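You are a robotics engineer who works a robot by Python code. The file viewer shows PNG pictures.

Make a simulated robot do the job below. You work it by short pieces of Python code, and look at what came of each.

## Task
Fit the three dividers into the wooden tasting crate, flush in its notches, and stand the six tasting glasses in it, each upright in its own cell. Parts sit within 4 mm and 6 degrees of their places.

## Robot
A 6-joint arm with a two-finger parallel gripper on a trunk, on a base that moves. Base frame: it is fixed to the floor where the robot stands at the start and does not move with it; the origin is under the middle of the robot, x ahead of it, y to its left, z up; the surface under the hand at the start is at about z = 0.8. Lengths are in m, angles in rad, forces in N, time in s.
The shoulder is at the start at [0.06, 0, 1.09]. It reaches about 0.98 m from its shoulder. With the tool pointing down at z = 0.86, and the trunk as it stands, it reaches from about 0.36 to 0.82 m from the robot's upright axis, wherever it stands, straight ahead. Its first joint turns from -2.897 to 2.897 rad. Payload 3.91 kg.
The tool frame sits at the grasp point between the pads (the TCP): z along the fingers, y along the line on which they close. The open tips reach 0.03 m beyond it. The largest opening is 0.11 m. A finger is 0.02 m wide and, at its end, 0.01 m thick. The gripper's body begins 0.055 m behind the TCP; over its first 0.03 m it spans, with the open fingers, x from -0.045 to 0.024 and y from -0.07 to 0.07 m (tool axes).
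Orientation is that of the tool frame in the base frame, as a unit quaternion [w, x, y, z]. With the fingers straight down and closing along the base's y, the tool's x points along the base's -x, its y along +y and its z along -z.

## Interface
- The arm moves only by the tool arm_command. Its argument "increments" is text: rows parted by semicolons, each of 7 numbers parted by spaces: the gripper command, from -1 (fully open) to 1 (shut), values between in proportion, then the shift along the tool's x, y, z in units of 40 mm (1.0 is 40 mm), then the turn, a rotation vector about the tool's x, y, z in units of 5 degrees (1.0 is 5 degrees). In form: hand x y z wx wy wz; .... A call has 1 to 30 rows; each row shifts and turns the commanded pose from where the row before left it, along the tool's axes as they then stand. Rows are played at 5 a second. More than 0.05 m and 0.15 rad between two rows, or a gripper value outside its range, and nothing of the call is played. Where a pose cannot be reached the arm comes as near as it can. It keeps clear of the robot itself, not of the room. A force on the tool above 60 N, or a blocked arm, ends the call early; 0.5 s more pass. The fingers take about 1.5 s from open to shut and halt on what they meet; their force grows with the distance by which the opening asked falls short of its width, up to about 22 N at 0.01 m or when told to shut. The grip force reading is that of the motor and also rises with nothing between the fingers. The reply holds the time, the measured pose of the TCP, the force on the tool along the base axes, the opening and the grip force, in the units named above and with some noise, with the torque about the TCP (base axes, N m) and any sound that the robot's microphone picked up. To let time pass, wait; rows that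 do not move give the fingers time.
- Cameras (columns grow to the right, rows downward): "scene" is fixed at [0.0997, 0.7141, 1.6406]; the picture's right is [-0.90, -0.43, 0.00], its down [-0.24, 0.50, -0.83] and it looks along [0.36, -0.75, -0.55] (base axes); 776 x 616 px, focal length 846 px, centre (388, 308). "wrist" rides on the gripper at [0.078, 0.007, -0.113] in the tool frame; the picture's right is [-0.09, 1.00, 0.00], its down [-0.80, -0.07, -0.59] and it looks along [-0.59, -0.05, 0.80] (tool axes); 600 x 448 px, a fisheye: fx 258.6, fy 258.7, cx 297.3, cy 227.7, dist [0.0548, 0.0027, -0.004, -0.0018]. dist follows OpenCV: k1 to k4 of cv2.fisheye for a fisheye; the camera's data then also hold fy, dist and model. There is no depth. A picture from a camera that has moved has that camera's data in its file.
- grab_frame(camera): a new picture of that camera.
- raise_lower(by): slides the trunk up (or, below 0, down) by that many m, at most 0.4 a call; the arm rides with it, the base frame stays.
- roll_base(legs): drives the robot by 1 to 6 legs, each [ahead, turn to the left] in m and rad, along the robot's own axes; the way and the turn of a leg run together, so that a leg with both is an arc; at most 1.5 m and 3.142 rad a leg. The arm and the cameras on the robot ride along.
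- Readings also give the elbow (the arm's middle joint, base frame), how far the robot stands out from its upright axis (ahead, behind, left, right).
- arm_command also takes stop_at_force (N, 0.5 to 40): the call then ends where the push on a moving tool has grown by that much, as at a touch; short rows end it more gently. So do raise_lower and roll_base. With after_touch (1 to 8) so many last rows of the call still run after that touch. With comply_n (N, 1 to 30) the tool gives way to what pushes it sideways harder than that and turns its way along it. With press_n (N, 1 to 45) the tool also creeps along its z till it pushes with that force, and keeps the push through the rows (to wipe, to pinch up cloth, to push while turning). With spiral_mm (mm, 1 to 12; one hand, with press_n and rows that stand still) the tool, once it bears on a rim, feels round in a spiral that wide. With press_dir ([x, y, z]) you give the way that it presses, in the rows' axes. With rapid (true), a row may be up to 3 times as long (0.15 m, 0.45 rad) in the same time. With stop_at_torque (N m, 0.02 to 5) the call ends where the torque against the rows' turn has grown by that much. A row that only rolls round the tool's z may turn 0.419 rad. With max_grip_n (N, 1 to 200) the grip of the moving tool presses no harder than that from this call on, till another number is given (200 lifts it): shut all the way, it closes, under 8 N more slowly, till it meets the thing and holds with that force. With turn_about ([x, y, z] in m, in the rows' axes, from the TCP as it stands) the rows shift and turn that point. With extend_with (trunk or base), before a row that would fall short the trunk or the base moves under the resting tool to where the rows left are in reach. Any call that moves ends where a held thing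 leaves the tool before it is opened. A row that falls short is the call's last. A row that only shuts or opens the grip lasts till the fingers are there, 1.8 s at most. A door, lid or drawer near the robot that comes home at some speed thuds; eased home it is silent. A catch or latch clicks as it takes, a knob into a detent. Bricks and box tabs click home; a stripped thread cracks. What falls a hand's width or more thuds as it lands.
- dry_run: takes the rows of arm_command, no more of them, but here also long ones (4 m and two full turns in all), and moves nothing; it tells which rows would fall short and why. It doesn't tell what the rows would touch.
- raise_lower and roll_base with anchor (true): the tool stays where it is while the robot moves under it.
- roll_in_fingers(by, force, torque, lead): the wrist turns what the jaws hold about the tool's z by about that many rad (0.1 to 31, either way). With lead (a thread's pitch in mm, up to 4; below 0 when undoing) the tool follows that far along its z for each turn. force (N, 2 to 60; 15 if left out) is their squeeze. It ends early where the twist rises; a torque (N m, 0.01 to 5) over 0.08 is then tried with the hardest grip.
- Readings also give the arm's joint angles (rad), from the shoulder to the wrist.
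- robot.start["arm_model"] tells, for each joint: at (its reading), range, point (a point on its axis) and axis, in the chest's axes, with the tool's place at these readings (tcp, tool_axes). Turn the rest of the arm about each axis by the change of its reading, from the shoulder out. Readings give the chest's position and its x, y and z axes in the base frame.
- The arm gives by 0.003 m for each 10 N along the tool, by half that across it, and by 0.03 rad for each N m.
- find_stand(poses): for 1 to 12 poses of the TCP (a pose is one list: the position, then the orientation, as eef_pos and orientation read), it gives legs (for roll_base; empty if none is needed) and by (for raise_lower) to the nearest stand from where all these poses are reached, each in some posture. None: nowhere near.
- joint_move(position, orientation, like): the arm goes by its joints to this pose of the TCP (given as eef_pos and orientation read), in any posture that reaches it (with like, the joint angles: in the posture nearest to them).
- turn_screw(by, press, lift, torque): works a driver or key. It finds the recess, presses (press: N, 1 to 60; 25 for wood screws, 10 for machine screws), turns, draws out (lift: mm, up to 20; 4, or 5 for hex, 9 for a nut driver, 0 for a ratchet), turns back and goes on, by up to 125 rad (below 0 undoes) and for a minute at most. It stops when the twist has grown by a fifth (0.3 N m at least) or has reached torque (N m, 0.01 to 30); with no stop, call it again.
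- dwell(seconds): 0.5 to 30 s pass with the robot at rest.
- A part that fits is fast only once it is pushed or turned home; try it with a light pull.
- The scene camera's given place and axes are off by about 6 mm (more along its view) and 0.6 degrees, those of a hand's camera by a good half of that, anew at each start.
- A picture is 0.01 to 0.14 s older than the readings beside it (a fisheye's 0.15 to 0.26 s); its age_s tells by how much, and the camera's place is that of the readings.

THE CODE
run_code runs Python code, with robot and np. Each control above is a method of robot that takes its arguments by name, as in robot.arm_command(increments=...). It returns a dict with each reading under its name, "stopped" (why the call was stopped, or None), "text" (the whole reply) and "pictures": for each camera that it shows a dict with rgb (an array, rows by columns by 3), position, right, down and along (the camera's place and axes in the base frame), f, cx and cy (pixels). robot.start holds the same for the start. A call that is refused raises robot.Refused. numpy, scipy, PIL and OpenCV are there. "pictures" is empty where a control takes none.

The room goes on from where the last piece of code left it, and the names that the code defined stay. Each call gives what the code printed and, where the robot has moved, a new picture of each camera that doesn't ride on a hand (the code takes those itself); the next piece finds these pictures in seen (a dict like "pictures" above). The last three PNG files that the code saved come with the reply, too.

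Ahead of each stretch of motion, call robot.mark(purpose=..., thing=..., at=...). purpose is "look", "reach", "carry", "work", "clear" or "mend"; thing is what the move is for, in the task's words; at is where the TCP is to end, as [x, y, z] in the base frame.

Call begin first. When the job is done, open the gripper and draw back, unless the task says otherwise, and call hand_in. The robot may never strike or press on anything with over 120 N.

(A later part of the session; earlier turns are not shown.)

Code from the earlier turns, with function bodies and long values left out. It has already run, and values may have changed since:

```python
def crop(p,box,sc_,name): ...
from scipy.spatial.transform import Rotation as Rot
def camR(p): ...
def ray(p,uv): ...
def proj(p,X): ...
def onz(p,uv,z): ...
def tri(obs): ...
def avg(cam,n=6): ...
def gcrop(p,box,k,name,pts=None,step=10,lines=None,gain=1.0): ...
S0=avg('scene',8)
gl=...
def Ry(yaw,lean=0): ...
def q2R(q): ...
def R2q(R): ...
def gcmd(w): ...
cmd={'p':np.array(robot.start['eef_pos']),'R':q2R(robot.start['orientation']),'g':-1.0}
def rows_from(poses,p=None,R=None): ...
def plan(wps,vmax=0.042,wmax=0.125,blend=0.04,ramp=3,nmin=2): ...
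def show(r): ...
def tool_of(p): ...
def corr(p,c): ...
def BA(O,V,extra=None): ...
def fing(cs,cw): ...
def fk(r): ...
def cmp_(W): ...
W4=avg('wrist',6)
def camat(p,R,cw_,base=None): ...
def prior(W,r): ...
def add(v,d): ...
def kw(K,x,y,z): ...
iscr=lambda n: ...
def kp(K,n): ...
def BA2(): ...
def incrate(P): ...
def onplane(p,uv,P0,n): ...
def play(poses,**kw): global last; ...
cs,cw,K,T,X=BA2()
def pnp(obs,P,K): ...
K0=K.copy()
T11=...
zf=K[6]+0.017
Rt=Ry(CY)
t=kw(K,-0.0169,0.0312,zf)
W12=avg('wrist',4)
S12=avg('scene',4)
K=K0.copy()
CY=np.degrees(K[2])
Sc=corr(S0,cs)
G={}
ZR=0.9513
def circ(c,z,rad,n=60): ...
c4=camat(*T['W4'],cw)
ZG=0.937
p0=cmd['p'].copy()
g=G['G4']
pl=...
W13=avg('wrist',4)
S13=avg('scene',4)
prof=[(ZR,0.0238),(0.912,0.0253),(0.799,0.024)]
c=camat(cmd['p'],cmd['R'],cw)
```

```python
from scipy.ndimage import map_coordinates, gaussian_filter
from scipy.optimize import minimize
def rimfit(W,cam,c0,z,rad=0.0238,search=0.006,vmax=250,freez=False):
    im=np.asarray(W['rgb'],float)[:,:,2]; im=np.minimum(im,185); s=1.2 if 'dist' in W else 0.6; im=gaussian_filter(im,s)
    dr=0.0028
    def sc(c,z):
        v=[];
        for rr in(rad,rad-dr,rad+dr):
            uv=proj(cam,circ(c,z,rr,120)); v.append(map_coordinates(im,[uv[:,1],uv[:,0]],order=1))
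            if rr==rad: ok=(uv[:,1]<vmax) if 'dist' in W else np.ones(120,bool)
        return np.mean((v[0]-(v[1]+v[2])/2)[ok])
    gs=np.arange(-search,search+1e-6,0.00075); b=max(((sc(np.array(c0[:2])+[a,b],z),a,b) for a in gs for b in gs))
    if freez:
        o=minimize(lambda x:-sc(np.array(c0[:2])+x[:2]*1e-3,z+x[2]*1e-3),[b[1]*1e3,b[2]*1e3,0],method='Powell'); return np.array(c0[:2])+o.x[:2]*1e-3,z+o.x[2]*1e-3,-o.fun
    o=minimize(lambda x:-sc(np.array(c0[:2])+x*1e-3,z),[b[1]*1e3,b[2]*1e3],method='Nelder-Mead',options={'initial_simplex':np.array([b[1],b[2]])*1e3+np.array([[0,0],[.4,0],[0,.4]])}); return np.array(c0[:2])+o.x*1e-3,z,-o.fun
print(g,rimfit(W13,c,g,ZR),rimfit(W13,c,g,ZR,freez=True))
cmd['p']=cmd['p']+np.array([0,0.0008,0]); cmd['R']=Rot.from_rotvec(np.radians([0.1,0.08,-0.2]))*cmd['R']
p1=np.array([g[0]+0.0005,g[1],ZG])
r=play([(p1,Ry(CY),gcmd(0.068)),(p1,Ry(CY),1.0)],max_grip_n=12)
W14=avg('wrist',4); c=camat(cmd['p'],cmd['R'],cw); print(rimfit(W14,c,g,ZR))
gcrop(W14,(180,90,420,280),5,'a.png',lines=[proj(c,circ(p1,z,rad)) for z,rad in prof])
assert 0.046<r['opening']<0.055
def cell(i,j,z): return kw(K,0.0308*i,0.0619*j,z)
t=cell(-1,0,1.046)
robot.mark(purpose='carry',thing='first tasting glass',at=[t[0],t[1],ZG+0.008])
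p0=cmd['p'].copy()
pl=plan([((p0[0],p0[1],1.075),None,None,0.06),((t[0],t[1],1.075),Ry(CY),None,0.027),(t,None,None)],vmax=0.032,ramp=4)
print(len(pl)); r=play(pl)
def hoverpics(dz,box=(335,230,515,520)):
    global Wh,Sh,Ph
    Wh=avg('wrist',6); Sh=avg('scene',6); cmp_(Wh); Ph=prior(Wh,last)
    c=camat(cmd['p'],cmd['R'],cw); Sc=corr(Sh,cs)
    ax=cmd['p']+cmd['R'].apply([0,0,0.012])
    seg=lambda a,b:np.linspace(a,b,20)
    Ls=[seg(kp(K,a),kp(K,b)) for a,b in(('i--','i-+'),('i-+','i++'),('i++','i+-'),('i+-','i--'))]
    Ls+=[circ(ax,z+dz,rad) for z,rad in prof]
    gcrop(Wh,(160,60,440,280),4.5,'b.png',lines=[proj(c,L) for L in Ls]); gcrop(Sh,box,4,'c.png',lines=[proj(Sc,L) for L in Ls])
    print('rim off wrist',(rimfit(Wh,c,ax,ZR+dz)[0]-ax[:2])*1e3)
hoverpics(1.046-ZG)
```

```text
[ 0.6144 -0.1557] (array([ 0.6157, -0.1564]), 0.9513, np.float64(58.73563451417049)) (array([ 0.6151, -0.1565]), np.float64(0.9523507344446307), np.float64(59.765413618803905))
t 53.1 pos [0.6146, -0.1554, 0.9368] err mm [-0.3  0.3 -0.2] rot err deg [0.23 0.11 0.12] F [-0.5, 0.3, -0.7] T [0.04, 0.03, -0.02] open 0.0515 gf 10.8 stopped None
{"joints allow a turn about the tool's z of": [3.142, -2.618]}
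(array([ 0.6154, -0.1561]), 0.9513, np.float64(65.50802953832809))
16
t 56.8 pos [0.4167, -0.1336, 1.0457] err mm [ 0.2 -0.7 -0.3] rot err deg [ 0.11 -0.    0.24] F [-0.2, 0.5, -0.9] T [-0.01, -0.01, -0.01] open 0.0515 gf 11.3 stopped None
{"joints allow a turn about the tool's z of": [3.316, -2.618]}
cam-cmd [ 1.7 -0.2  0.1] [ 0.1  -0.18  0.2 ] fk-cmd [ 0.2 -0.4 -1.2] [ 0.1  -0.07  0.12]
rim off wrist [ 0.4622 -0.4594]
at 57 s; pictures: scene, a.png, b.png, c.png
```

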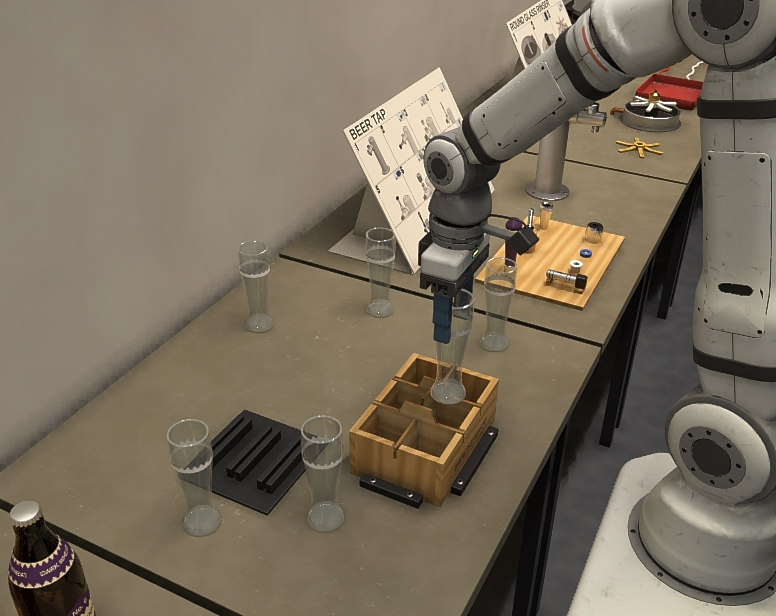

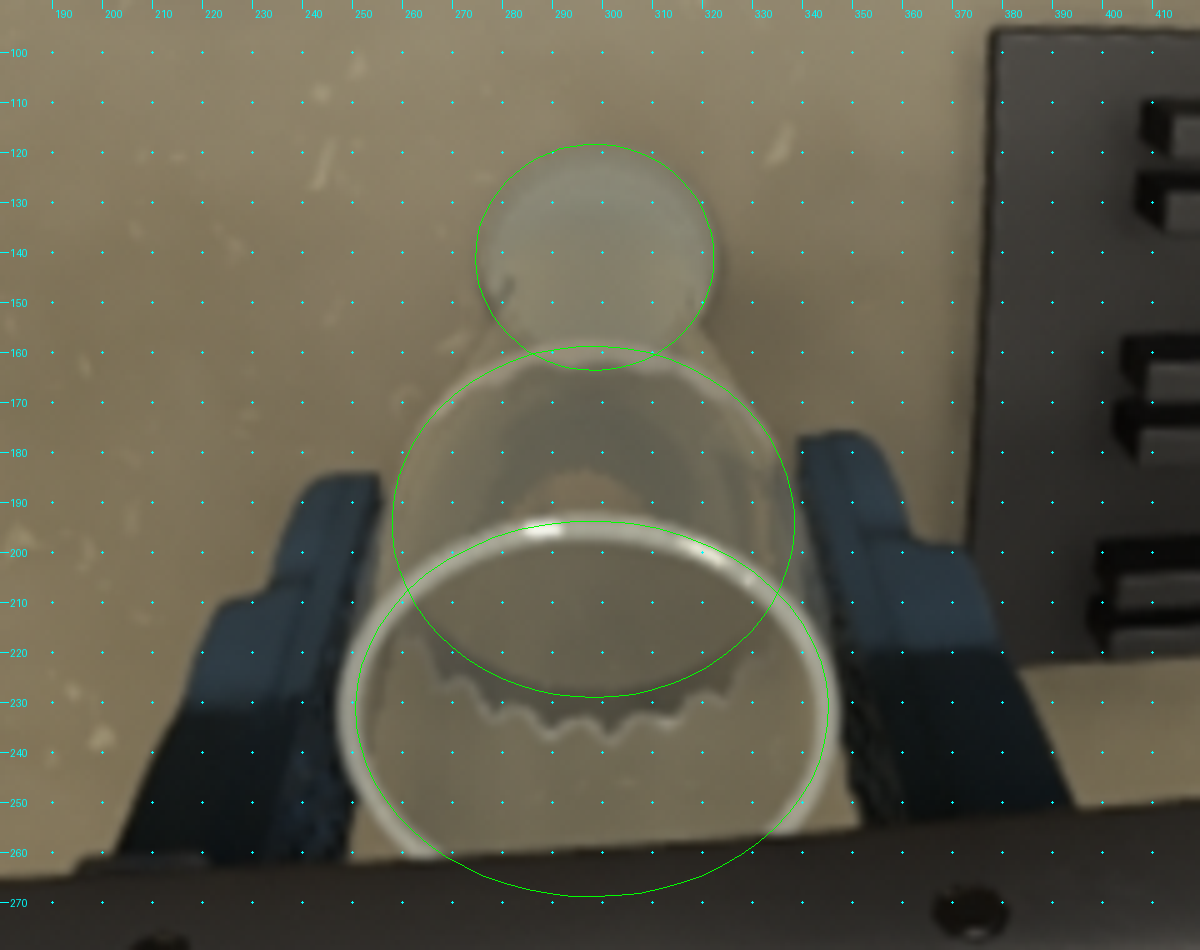

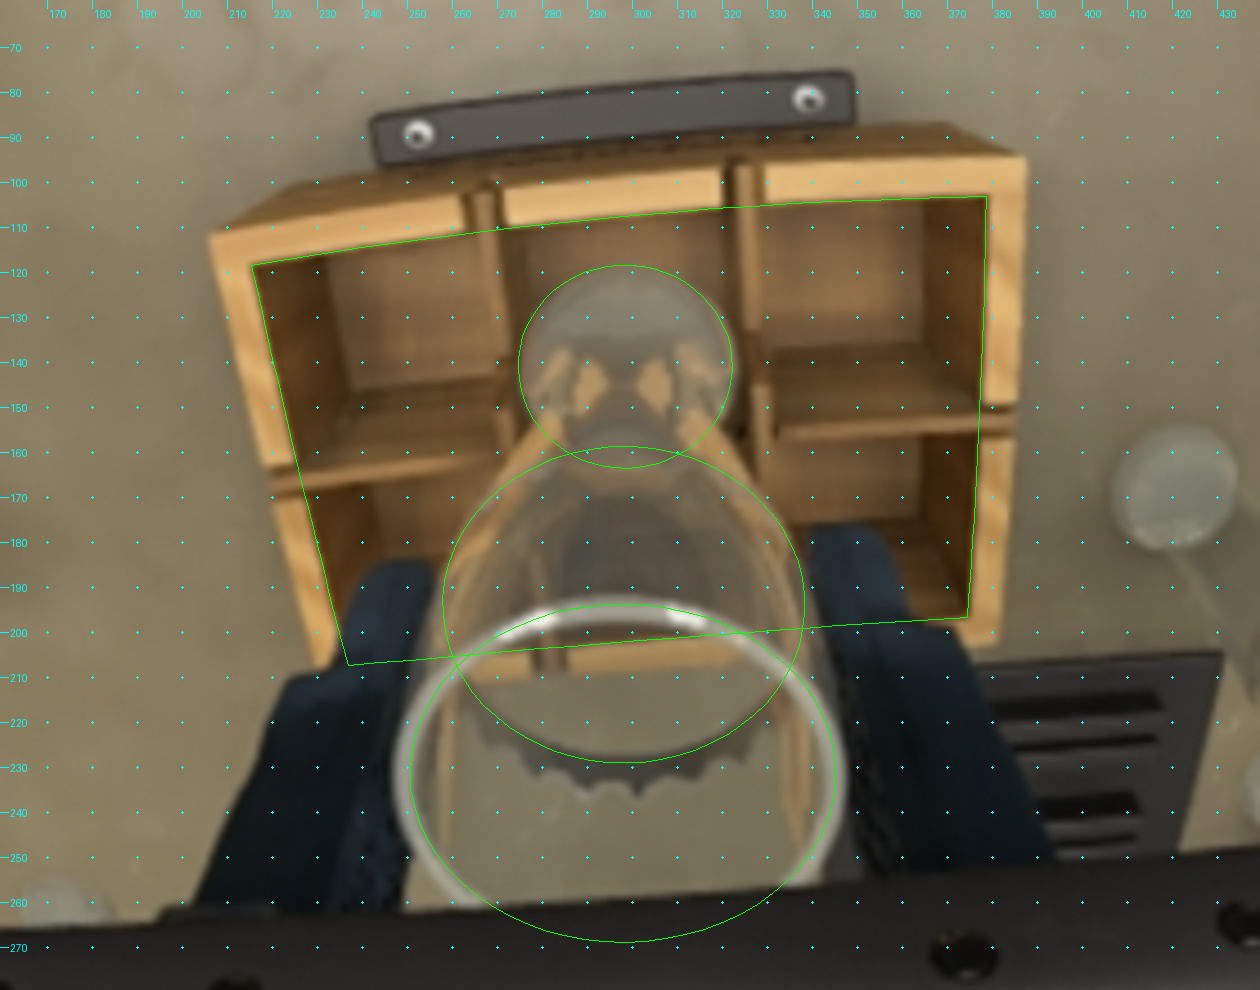

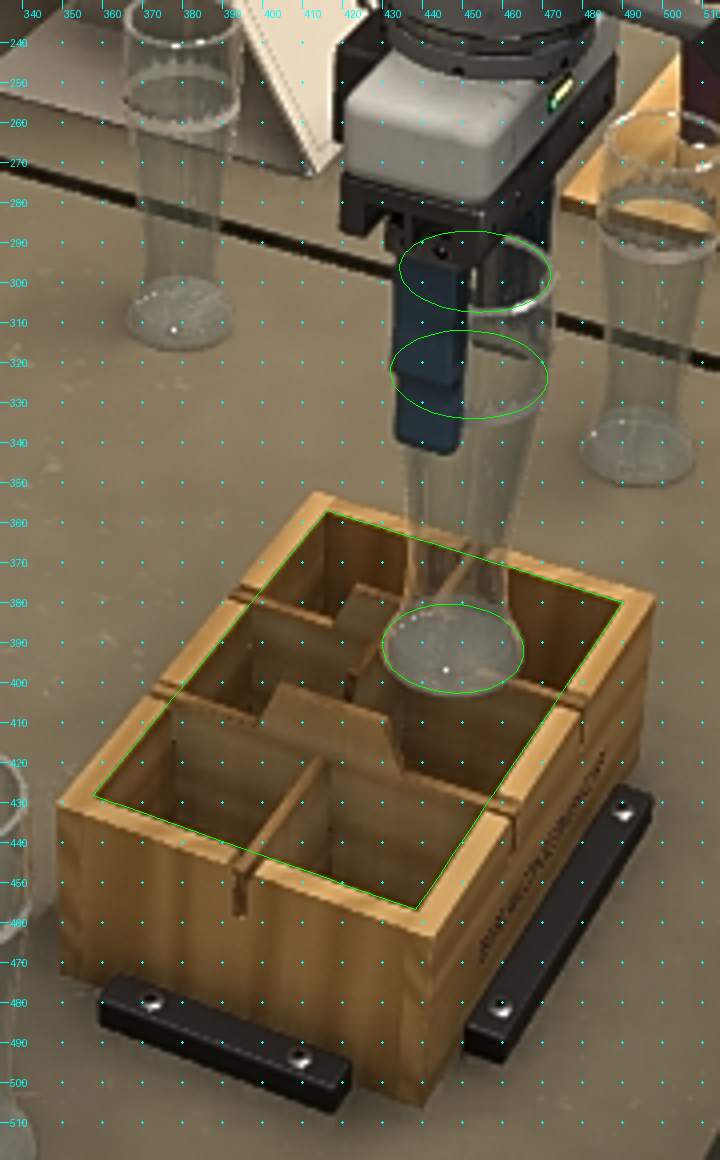

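```python
def setdown(t,R=None):
    p0=cmd['p']
    pl=plan([((t[0],t[1],p0[2]-0.008),R,None,0.003),((t[0],t[1],t[2]-0.003),None,None)],vmax=0.005,ramp=1)
    r=play(pl,stop_at_force=3.5); print('expected z',t[2]); return r
r=setdown(cell(-1,0,ZG+0.0083)+[-0.0005,0.0003,0])
S=avg('scene',4); Sc=corr(S,cs)
gcrop(S,(335,280,515,520),4.5,'c.png',lines=[proj(Sc,circ(cell(-1,0,0),z+0.0083,rad)) for z,rad in prof[:2]])
g=G['G3']; RL=Ry(-15,-20); g3=np.array([g[0],g[1],0.926])-RL.apply([0,0,0.012]); print(g3)
print(robot.dry_run(increments=rows_from([(cmd['p']+[0,0,0.08],cmd['R'],1),(g3+[-0.03,0.008,0.08],RL,1),(g3,RL,1),(g3+[0,0,0.06],RL,1),(g3+[0,0,0.14],RL,1),(cell(1,0,1.075),Ry(CY,-20),1),(cell(1,0,0.945),Ry(CY,-20),1)]))['text'])
```

```text
t 62.0 pos [0.416, -0.1345, 0.9454] err mm [ 0.  -1.9  3.1] rot err deg [ 0.11 -0.12  0.24] F [0.7, -0.3, -0.6] T [0.03, -0.04, 0.0] open 0.0515 gf 11.1 stopped stopped in row 22: the force on the tool changed by as much as was asked; the commanded pose now lies on the row's line, as far along as the tool got
{"joints allow a turn about the tool's z of": [3.316, -2.618], 'stopped in row 22': "the force on the tool changed by as much as was asked; the commanded pose now lies on the row's line, as far along as the tool got"}
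expected z 0.9453
[ 0.8272 -0.2856  0.9373]
every row is in reach
at 62 s; pictures: scene, c.png
```

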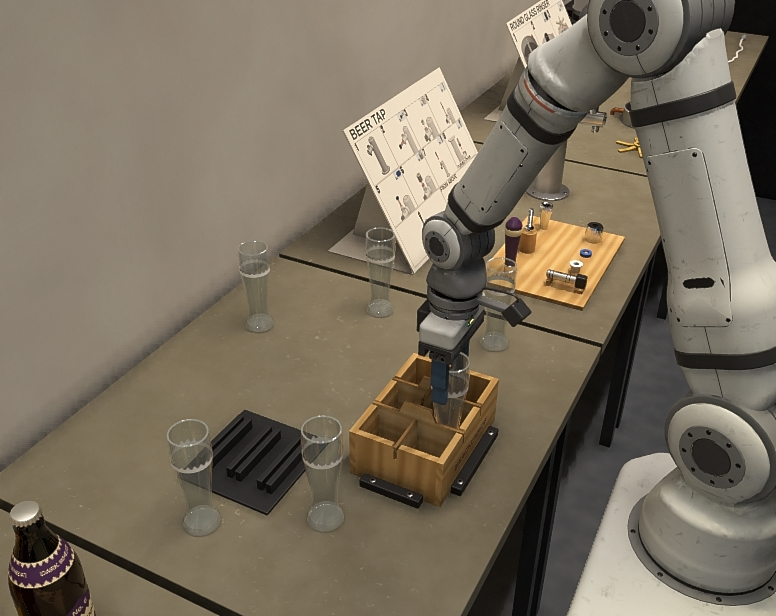

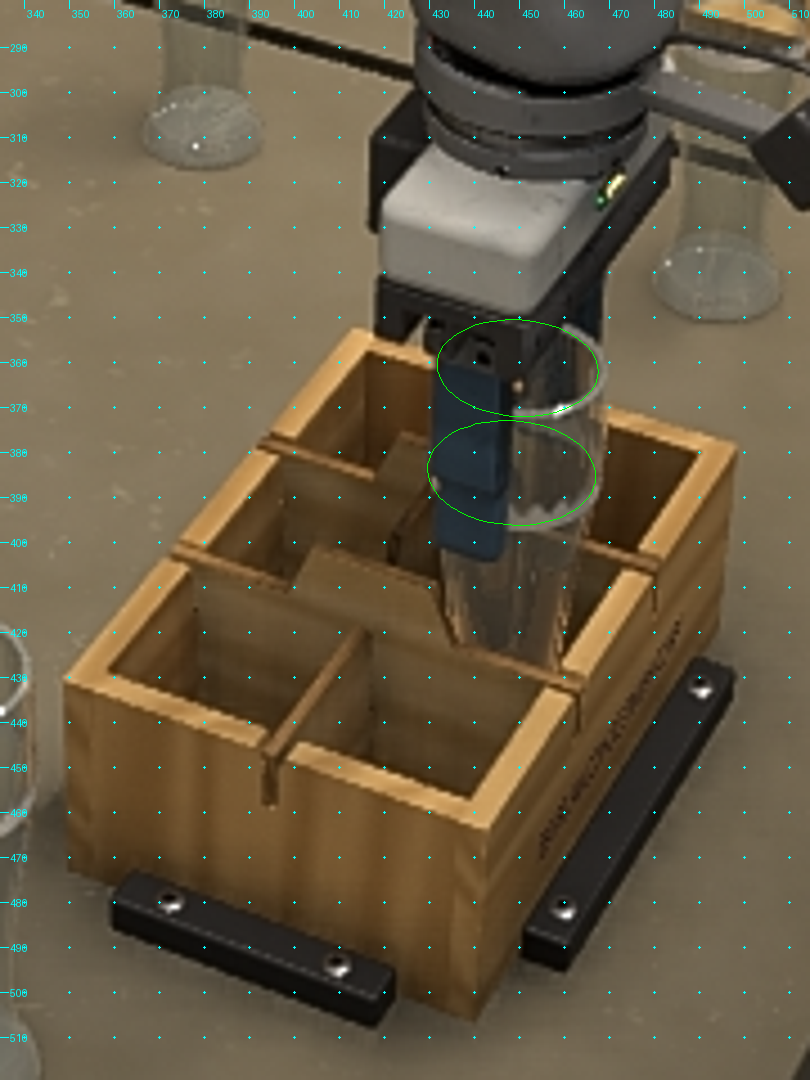

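```python
def release(name,w=0.066):
    p0=cmd['p'].copy()
    robot.mark(purpose='clear',thing=name,at=[p0[0],p0[1],1.01])
    return play([(p0,cmd['R'],gcmd(w))])
def grasppics(g):
    global Wg,Sg,gm
    Wg=avg('wrist',4); Sg=avg('scene',4); cmp_(Wg)
    c=camat(cmd['p'],cmd['R'],cw); f=rimfit(Wg,c,g,ZR+0.0007,search=0.009); gm=f[0]; print('rim vs expected mm',(gm-g)*1e3,f[2],rimfit(Wg,c,g,ZR,search=0.009,freez=True))
    gcrop(Wg,(180,40,420,280),4,'a.png',lines=[proj(c,circ(gm,z,rad)) for z,rad in prof])
    Sc=corr(Sg,cs)
    gcrop(Sg,(335,280,515,520),4.5,'c.png',lines=[proj(Sc,circ(cell(i,j,0),ZR+0.0083,0.0238)) for i,j in placed])
    for i,j in placed: print((i,j),(rimfit(Sg,Sc,cell(i,j,0),ZR+0.0083)[0]-cell(i,j,0)[:2])*1e3)
release('first tasting glass'); placed=[(-1,0)]
p0=cmd['p'].copy()
robot.mark(purpose='reach',thing='second tasting glass',at=list(g3))
pl=plan([((p0[0],p0[1],1.03),None,None,0.03),(g3-RL.apply([0,0,0.09]),RL,gcmd(0.085),0.04),(g3,None,None)],vmax=0.036,ramp=4)
print(len(pl)); r=play(pl); grasppics(G['G3'])
```

```text
t 62.7 pos [0.4165, -0.1356, 0.9456] err mm [ 0.5 -3.   0.6] rot err deg [ 0.11 -0.12  0.24] F [-0.5, 0.1, 0.8] T [0.01, 0.01, 0.04] open 0.0663 gf 0.0 stopped None
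{'mean force': [0.06, 0.07, -0.36], "joints allow a turn about the tool's z of": [3.316, -2.618]}
20
t 67.1 pos [0.8266, -0.2875, 0.9373] err mm [-0.6 -1.9  0. ] rot err deg [0.04 0.14 0.3 ] F [0.5, -0.4, 0.1] T [0.01, 0.03, 0.0] open 0.0845 gf 0.0 stopped None
{"joints allow a turn about the tool's z of": [3.142, -2.793]}
cam-cmd [-0.8 -1.2 -0.9] [-0.1   0.15  0.17] fk-cmd [-0.9 -1.2 -1.1] [-0.02 -0.03  0.16]
rim vs expected mm [3.0614 1.4389] 20.609678274882743 (array([ 0.8341, -0.2852]), np.float64(0.9520889791765511), np.float64(20.613246236314964))
(-1, 0) [-1.4464  0.022 ]
at 67 s; pictures: scene, a.png, c.png
```

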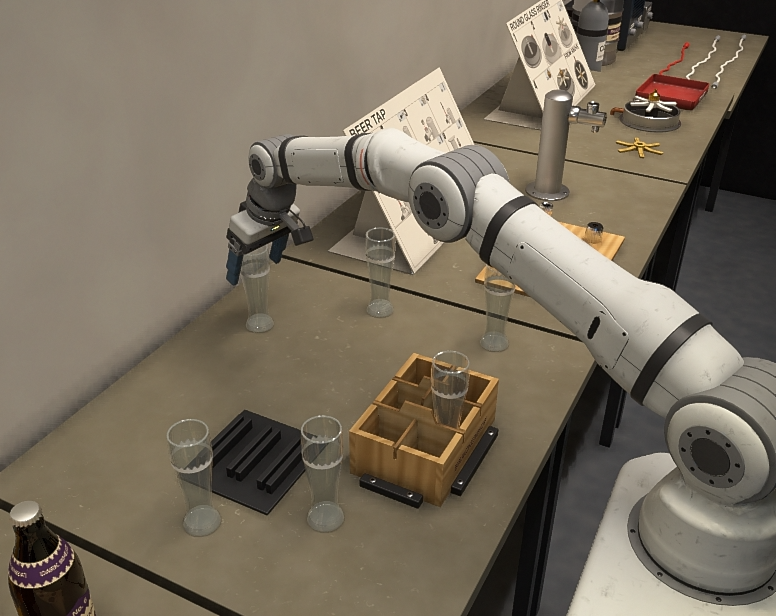

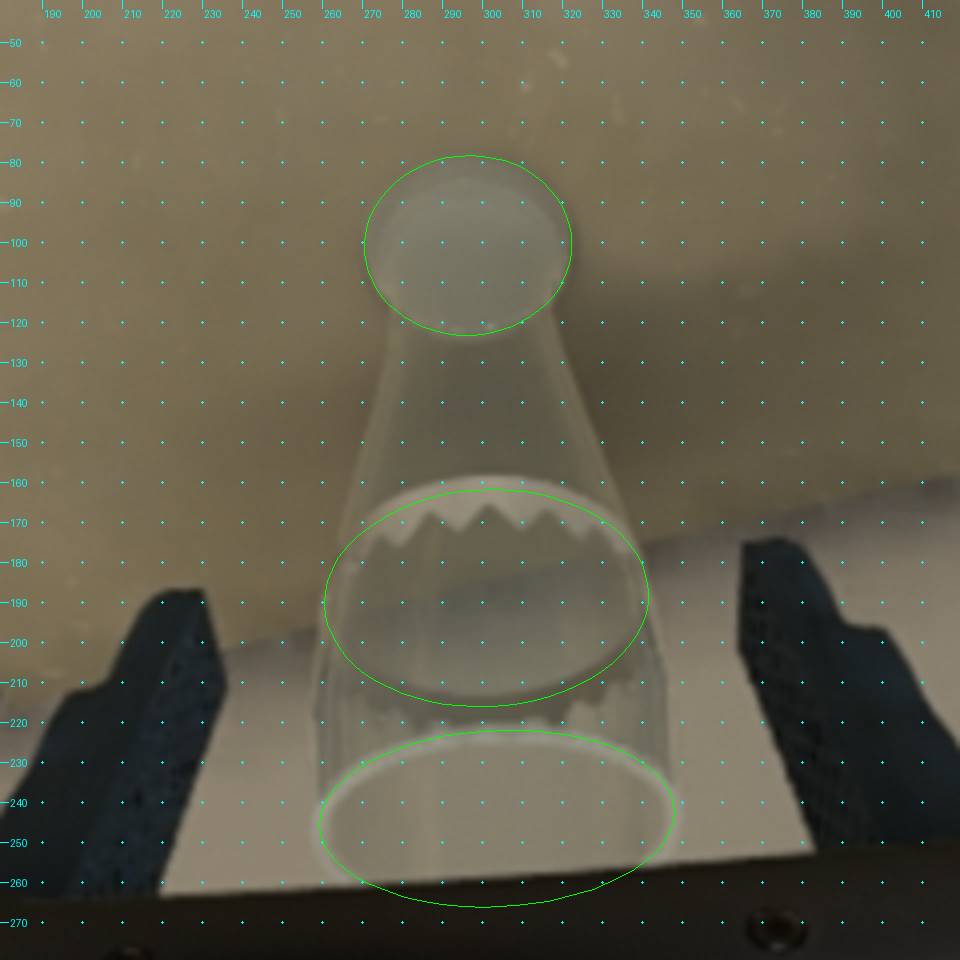

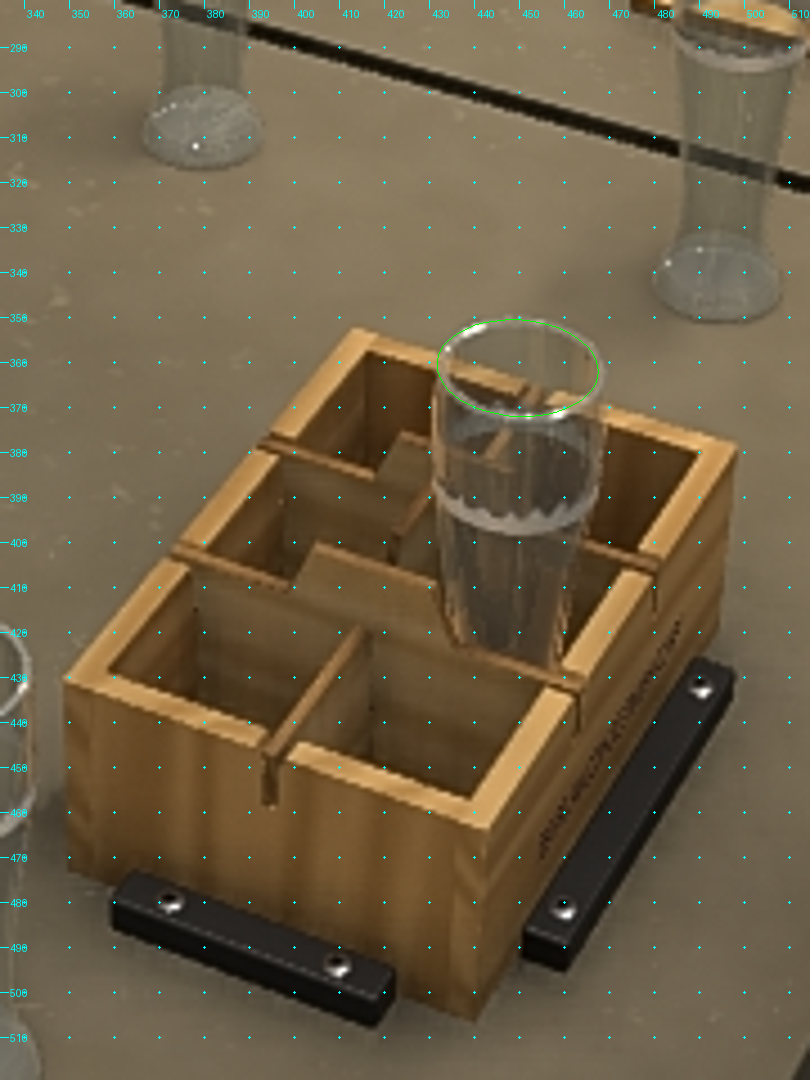

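```python
def grip(g):
    p1=cmd['p']+np.r_[gm-g,0]
    r=play([(p1,cmd['R'],gcmd(0.07)),(p1,cmd['R'],1.0)],max_grip_n=12)
    assert 0.046<r['opening']<0.055 and not r['stopped']
grip(G['G3'])
cmd['p']=cmd['p']+np.array([-0.0006,-0.0012,0]); cmd['R']=Rot.from_rotvec(np.radians([0,0,0.2]))*cmd['R']
Rt=Ry(CY,-20); off=-Rt.apply([0,0,0.012]); off[2]=0
t=cell(1,0,1.046)+off
robot.mark(purpose='carry',thing='second tasting glass',at=[t[0],t[1],ZG+0.008])
p0=cmd['p'].copy()
pl=plan([((p0[0],p0[1],1.0),None,None,0.04),((0.62,-0.19,1.075),Ry(-7,-20),None,0.06),((t[0],t[1],1.075),Rt,None,0.027),(t,None,None)],vmax=0.034,ramp=5)
print(len(pl)); r=play(pl); hoverpics(1.046-g3[2])
```

```text
t 69.2 pos [0.8304, -0.2862, 0.9362] err mm [ 0.2 -2.  -1.1] rot err deg [0.04 0.14 0.3 ] F [0.4, -0.4, 0.1] T [0.02, 0.0, 0.01] open 0.0493 gf 10.8 stopped None
{"joints allow a turn about the tool's z of": [3.142, -2.793]}
20
t 73.6 pos [0.4729, -0.1334, 1.0453] err mm [-1.1  0.8 -0.7] rot err deg [ 0.14 -0.17 -0.22] F [0.2, -0.3, -1.0] T [-0.03, 0.01, 0.02] open 0.0493 gf 10.7 stopped None
{"joints allow a turn about the tool's z of": [3.491, -2.443]}
cam-cmd [-1.3  2.1  0. ] [-0.   -0.18 -0.22] fk-cmd [-0.8  1.  -0.7] [ 0.11 -0.22 -0.32]
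rim off wrist [ 2.2292 -0.3213]
at 74 s; pictures: scene, b.png, c.png
```

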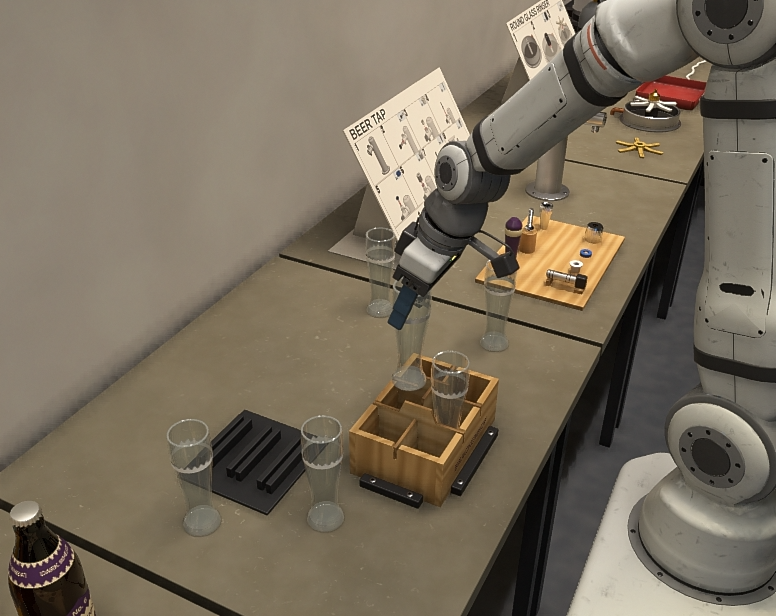

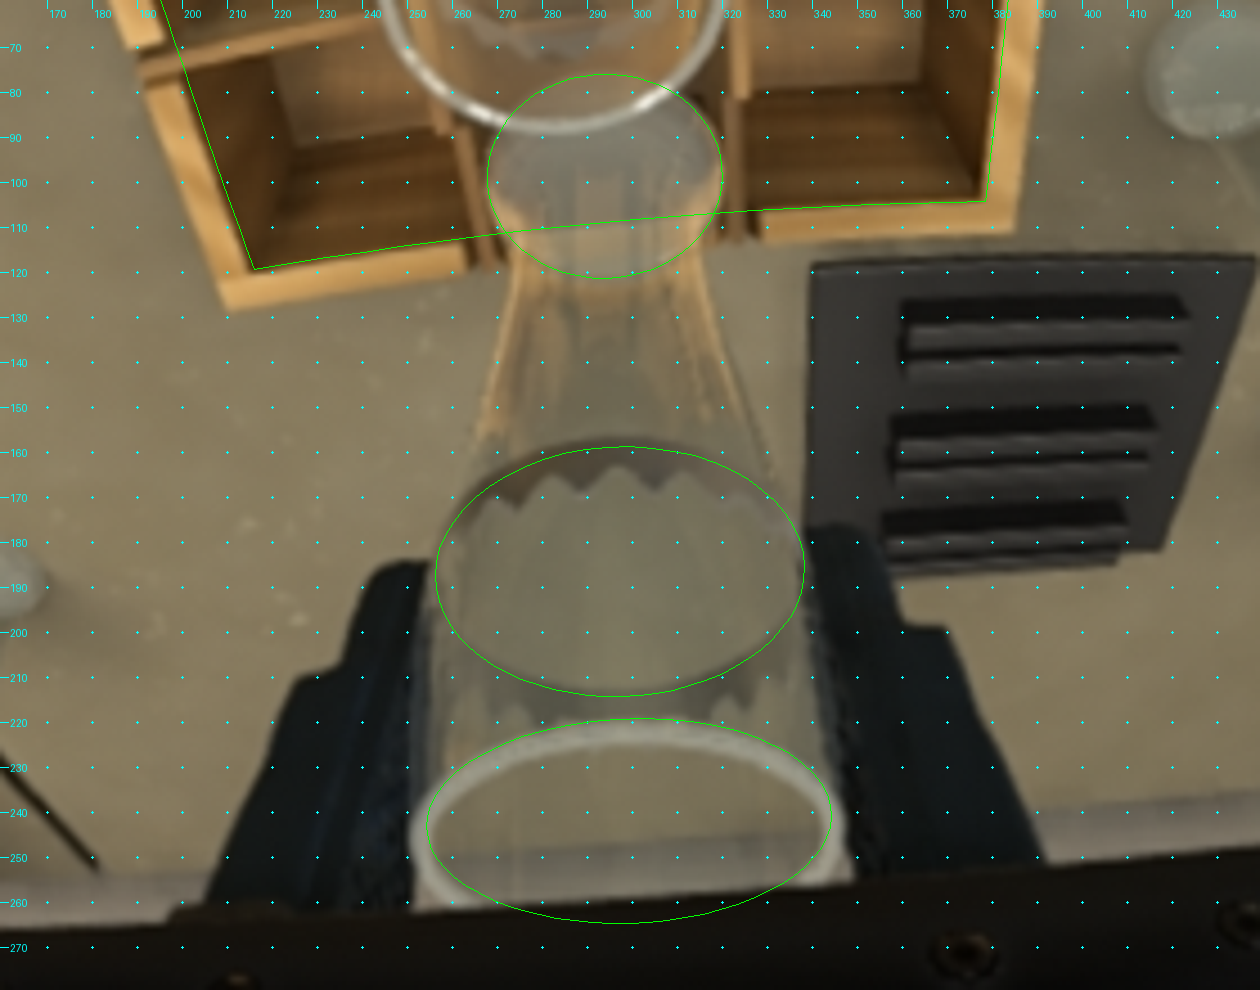

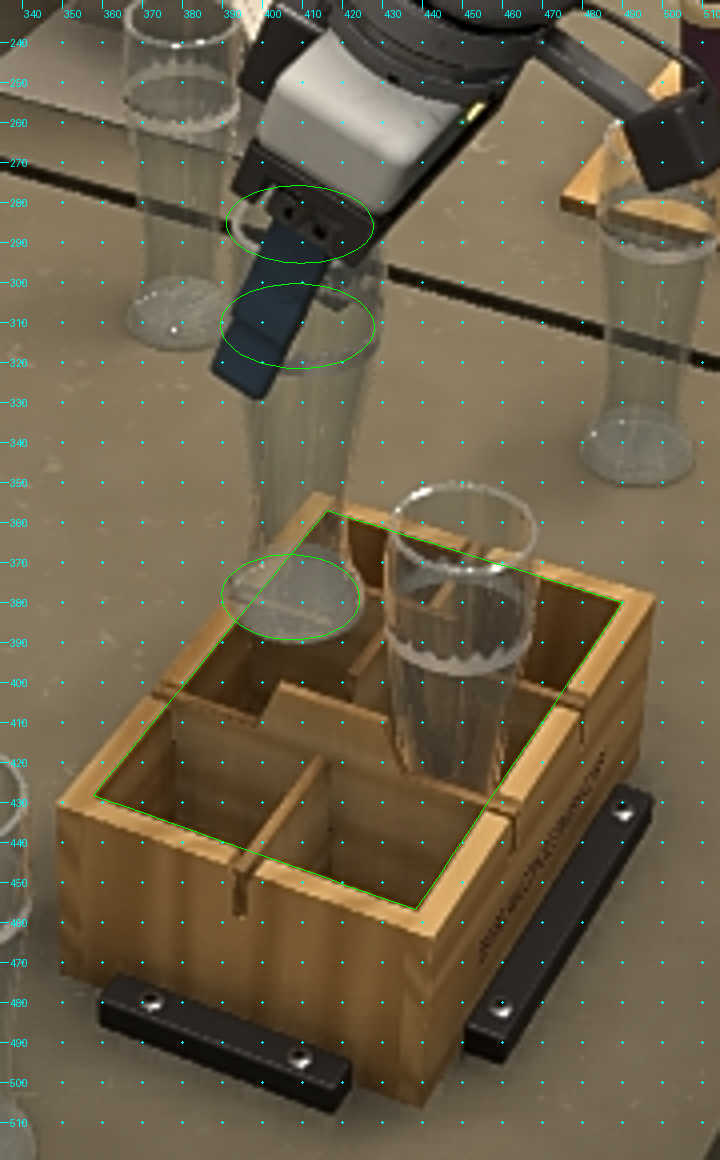

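```python
r=setdown(cell(1,0,g3[2]+0.0083)+off+[0.0003,-0.0003,0])
S=avg('scene',4); Sc=corr(S,cs); W=avg('wrist',3)
gcrop(S,(335,280,515,520),4.5,'c.png',lines=[proj(Sc,circ(cell(1,0,0),z+0.0083,rad)) for z,rad in prof[:2]])
gcrop(W,(120,0,480,280),3,'b.png')
```

```text
t 78.8 pos [0.4734, -0.1347, 0.9436] err mm [-0.9 -0.2  1. ] rot err deg [ 0.28 -0.17 -0.31] F [0.2, 0.2, -1.9] T [-0.07, -0.01, 0.0] open 0.0493 gf 10.9 stopped stopped in row 22: the force on the tool changed by as much as was asked; the commanded pose now lies on the row's line, as far along as the tool got
{"joints allow a turn about the tool's z of": [4.014, -1.92], 'stopped in row 22': "the force on the tool changed by as much as was asked; the commanded pose now lies on the row's line, as far along as the tool got"}
expected z 0.9455763114494309
at 79 s; pictures: scene, c.png, b.png
```

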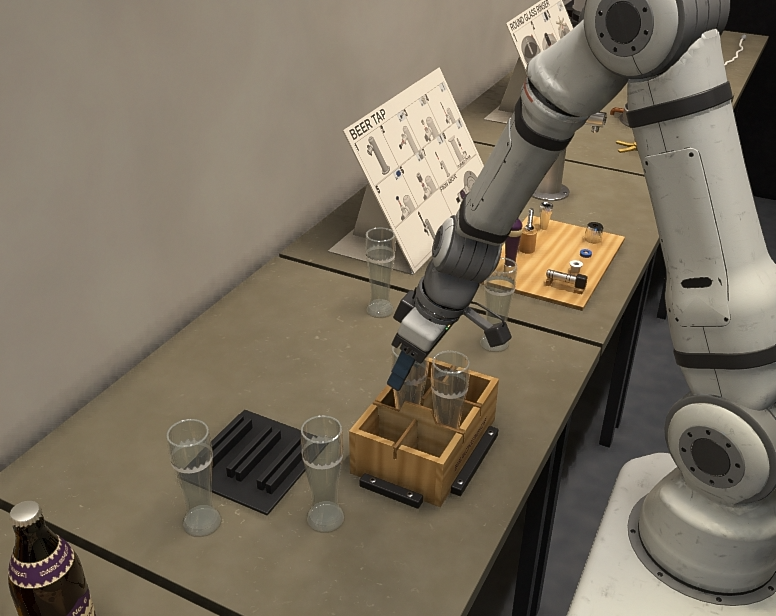

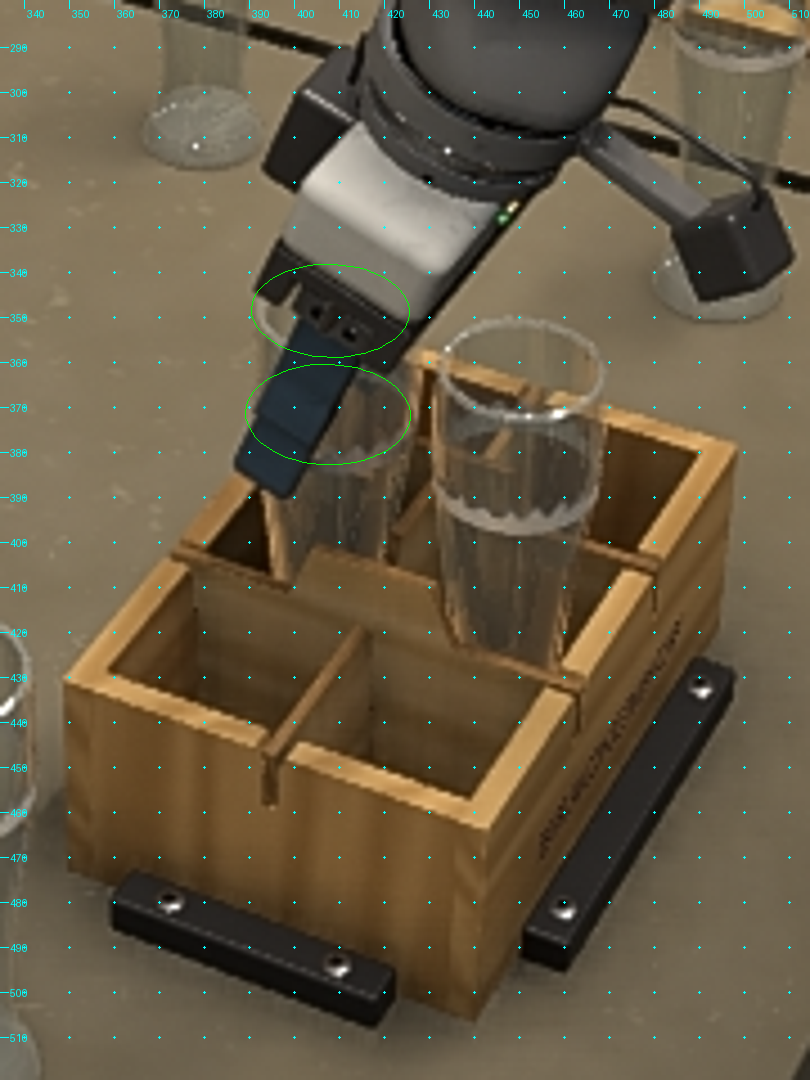

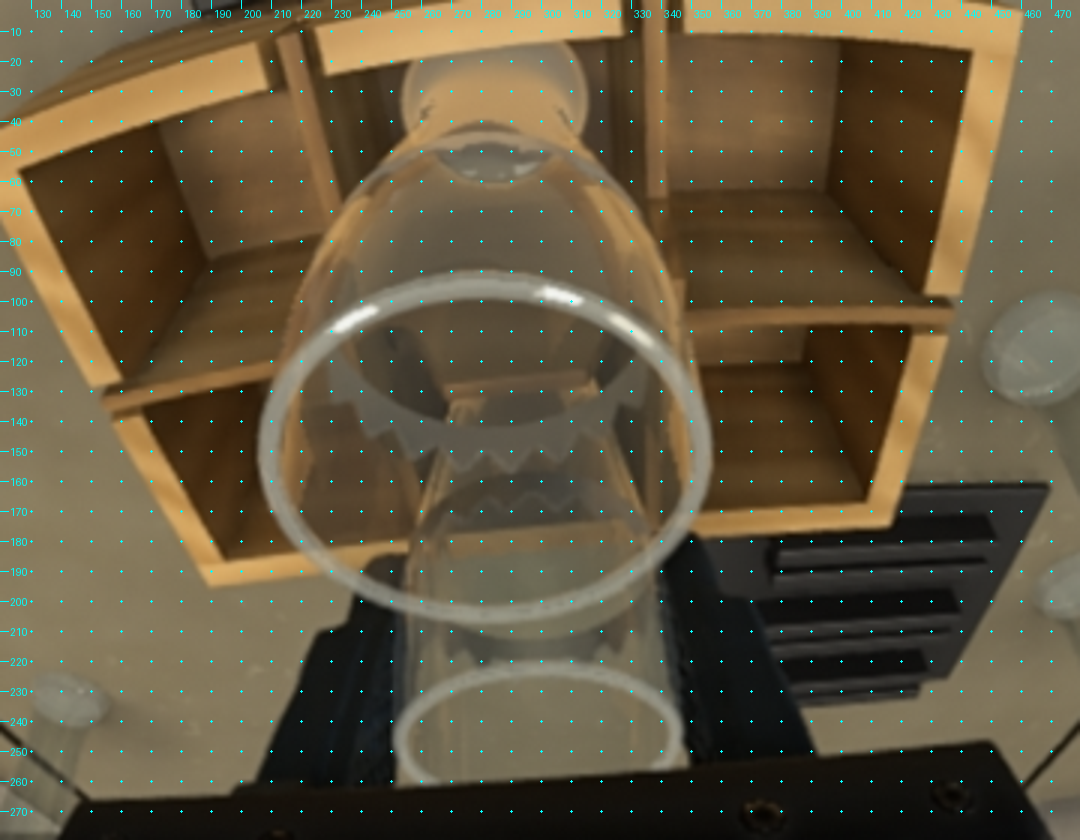

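```python
RD=Ry(CY-45)
def reach(g,name,R=RD):
    p0=cmd['p'].copy()
    robot.mark(purpose='reach',thing=name,at=[g[0],g[1],ZG])
    pl=plan([((p0[0],p0[1],0.998),None,None,0),((p0[0],p0[1],1.035),None,None,0.035),((g[0],g[1],1.025),R,gcmd(0.082),0.035),((g[0],g[1],ZG),None,None)],vmax=0.034,ramp=4)
    print(len(pl)); r=play(pl); assert not r['stopped']; grasppics(g)
release('second tasting glass'); placed.append((1,0))
reach(G['G1'],'third tasting glass')
```

```text
t 79.4 pos [0.4737, -0.1347, 0.9435] err mm [-0.6 -0.2 -0.4] rot err deg [ 0.16 -0.17 -0.33] F [0.1, -0.9, -0.4] T [-0.01, 0.0, -0.02] open 0.0662 gf 0.0 stopped None
{'mean force': [-0.16, 0.18, -0.37], "joints allow a turn about the tool's z of": [4.014, -1.92]}
18
t 83.3 pos [0.4437, -0.415, 0.9378] err mm [-1.6  2.5  0.8] rot err deg [0.09 0.21 0.  ] F [-0.6, -0.1, -0.3] T [0.01, 0.02, -0.01] open 0.0811 gf 0.1 stopped None
{"joints allow a turn about the tool's z of": [2.967, -2.967]}
cam-cmd [-2.1  3.5  0.1] [-0.01  0.2   0.16] fk-cmd [-2.   1.6 -0.2] [0.05 0.16 0.  ]
rim vs expected mm [ 0.1585 -2.3458] 45.330696768912546 (array([ 0.4466, -0.4213]), np.float64(0.9484681742167951), np.float64(50.315400469904375))
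(-1, 0) [-1.3879  0.0548]
(1, 0) [-2.0704  0.5967]
at 83 s; pictures: scene, a.png, c.png
```

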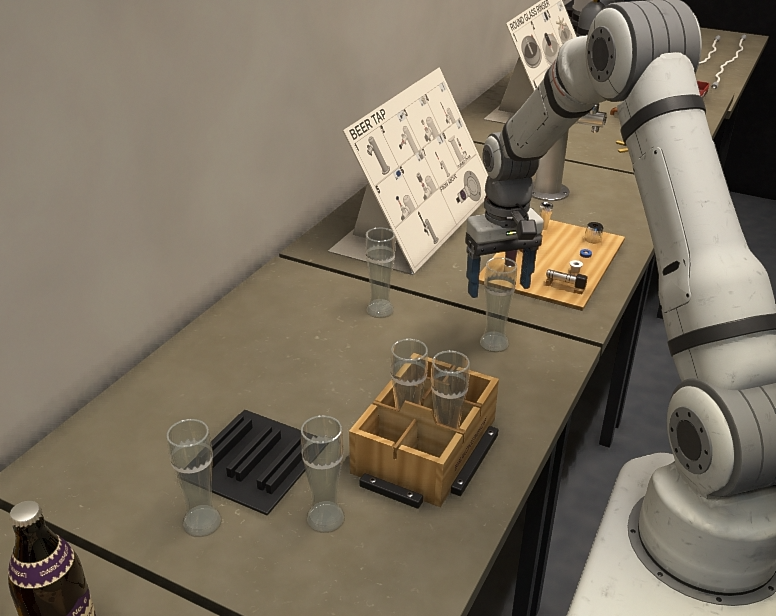

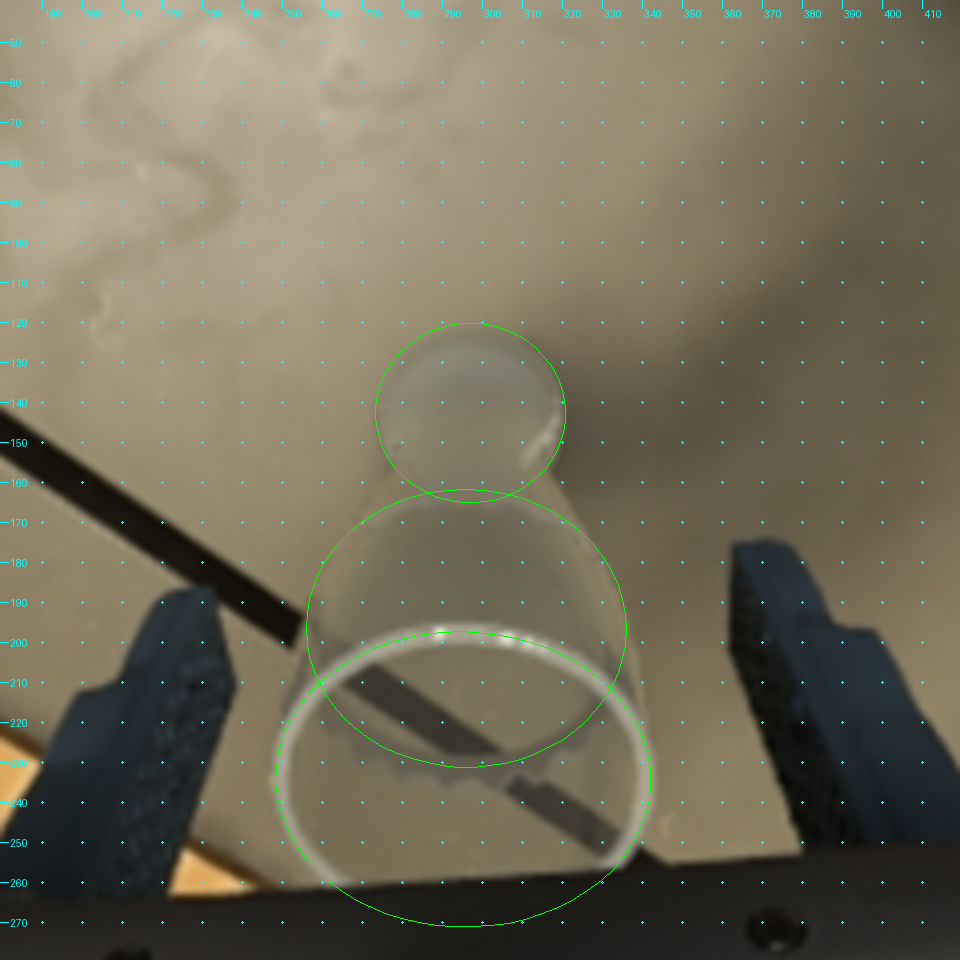

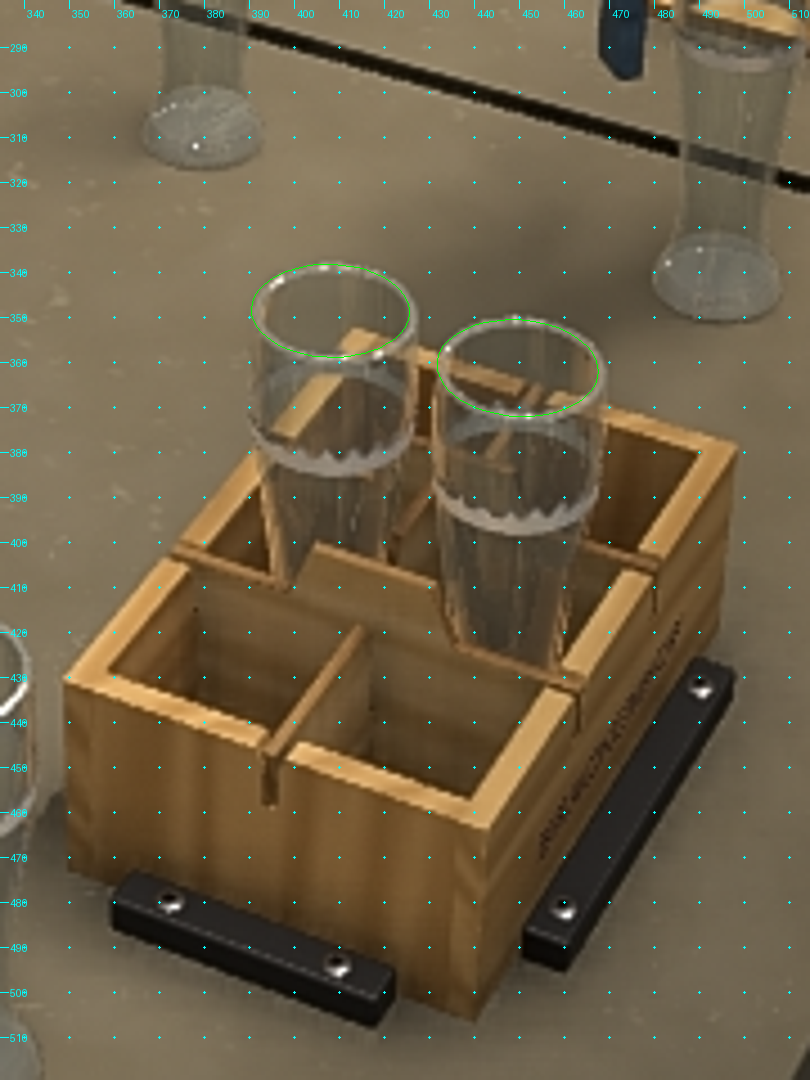

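```python
gm=gm+np.array([0.0006,-0.0006]); grip(G['G1'])
cmd['p']=cmd['p']+np.array([-0.0015,0.0016,0]); cmd['R']=Rot.from_rotvec(np.radians([0.08,0.05,0]))*cmd['R']
def carry(i,j,name,R=RD):
    t=cell(i,j,1.046); p0=cmd['p'].copy()
    robot.mark(purpose='carry',thing=name,at=[t[0],t[1],ZG+0.008])
    pl=plan([((p0[0],p0[1],1.075),None,None,0.06),((t[0],t[1],1.075),R,None,0.027),(t,None,None)],vmax=0.032,ramp=5)
    print(len(pl)); r=play(pl); assert not r['stopped']; hoverpics(1.046-ZG,box=(335,200,535,520))
carry(-1,-1,'third tasting glass')
```

```text
t 85.4 pos [0.4458, -0.4187, 0.9373] err mm [-0.2  1.8  0.3] rot err deg [0.09 0.21 0.  ] F [-0.8, -0.1, 1.2] T [-0.03, -0.02, -0.01] open 0.0488 gf 10.3 stopped None
{"joints allow a turn about the tool's z of": [2.967, -2.967]}
17
t 89.1 pos [0.4165, -0.196, 1.0436] err mm [ 1.4 -1.2 -2.4] rot err deg [ 0.06 -0.15  0.  ] F [-1.1, -0.2, -1.5] T [0.01, -0.01, -0.04] open 0.0488 gf 11.0 stopped None
{"joints allow a turn about the tool's z of": [2.618, -3.316]}
cam-cmd [ 1.9  0.9 -1.4] [ 0.   -0.18  0.09] fk-cmd [ 1.1 -0.5 -3.1] [ 0.12 -0.22  0.01]
rim off wrist [ 0.3855 -0.7741]
at 89 s; pictures: scene, b.png, c.png
```

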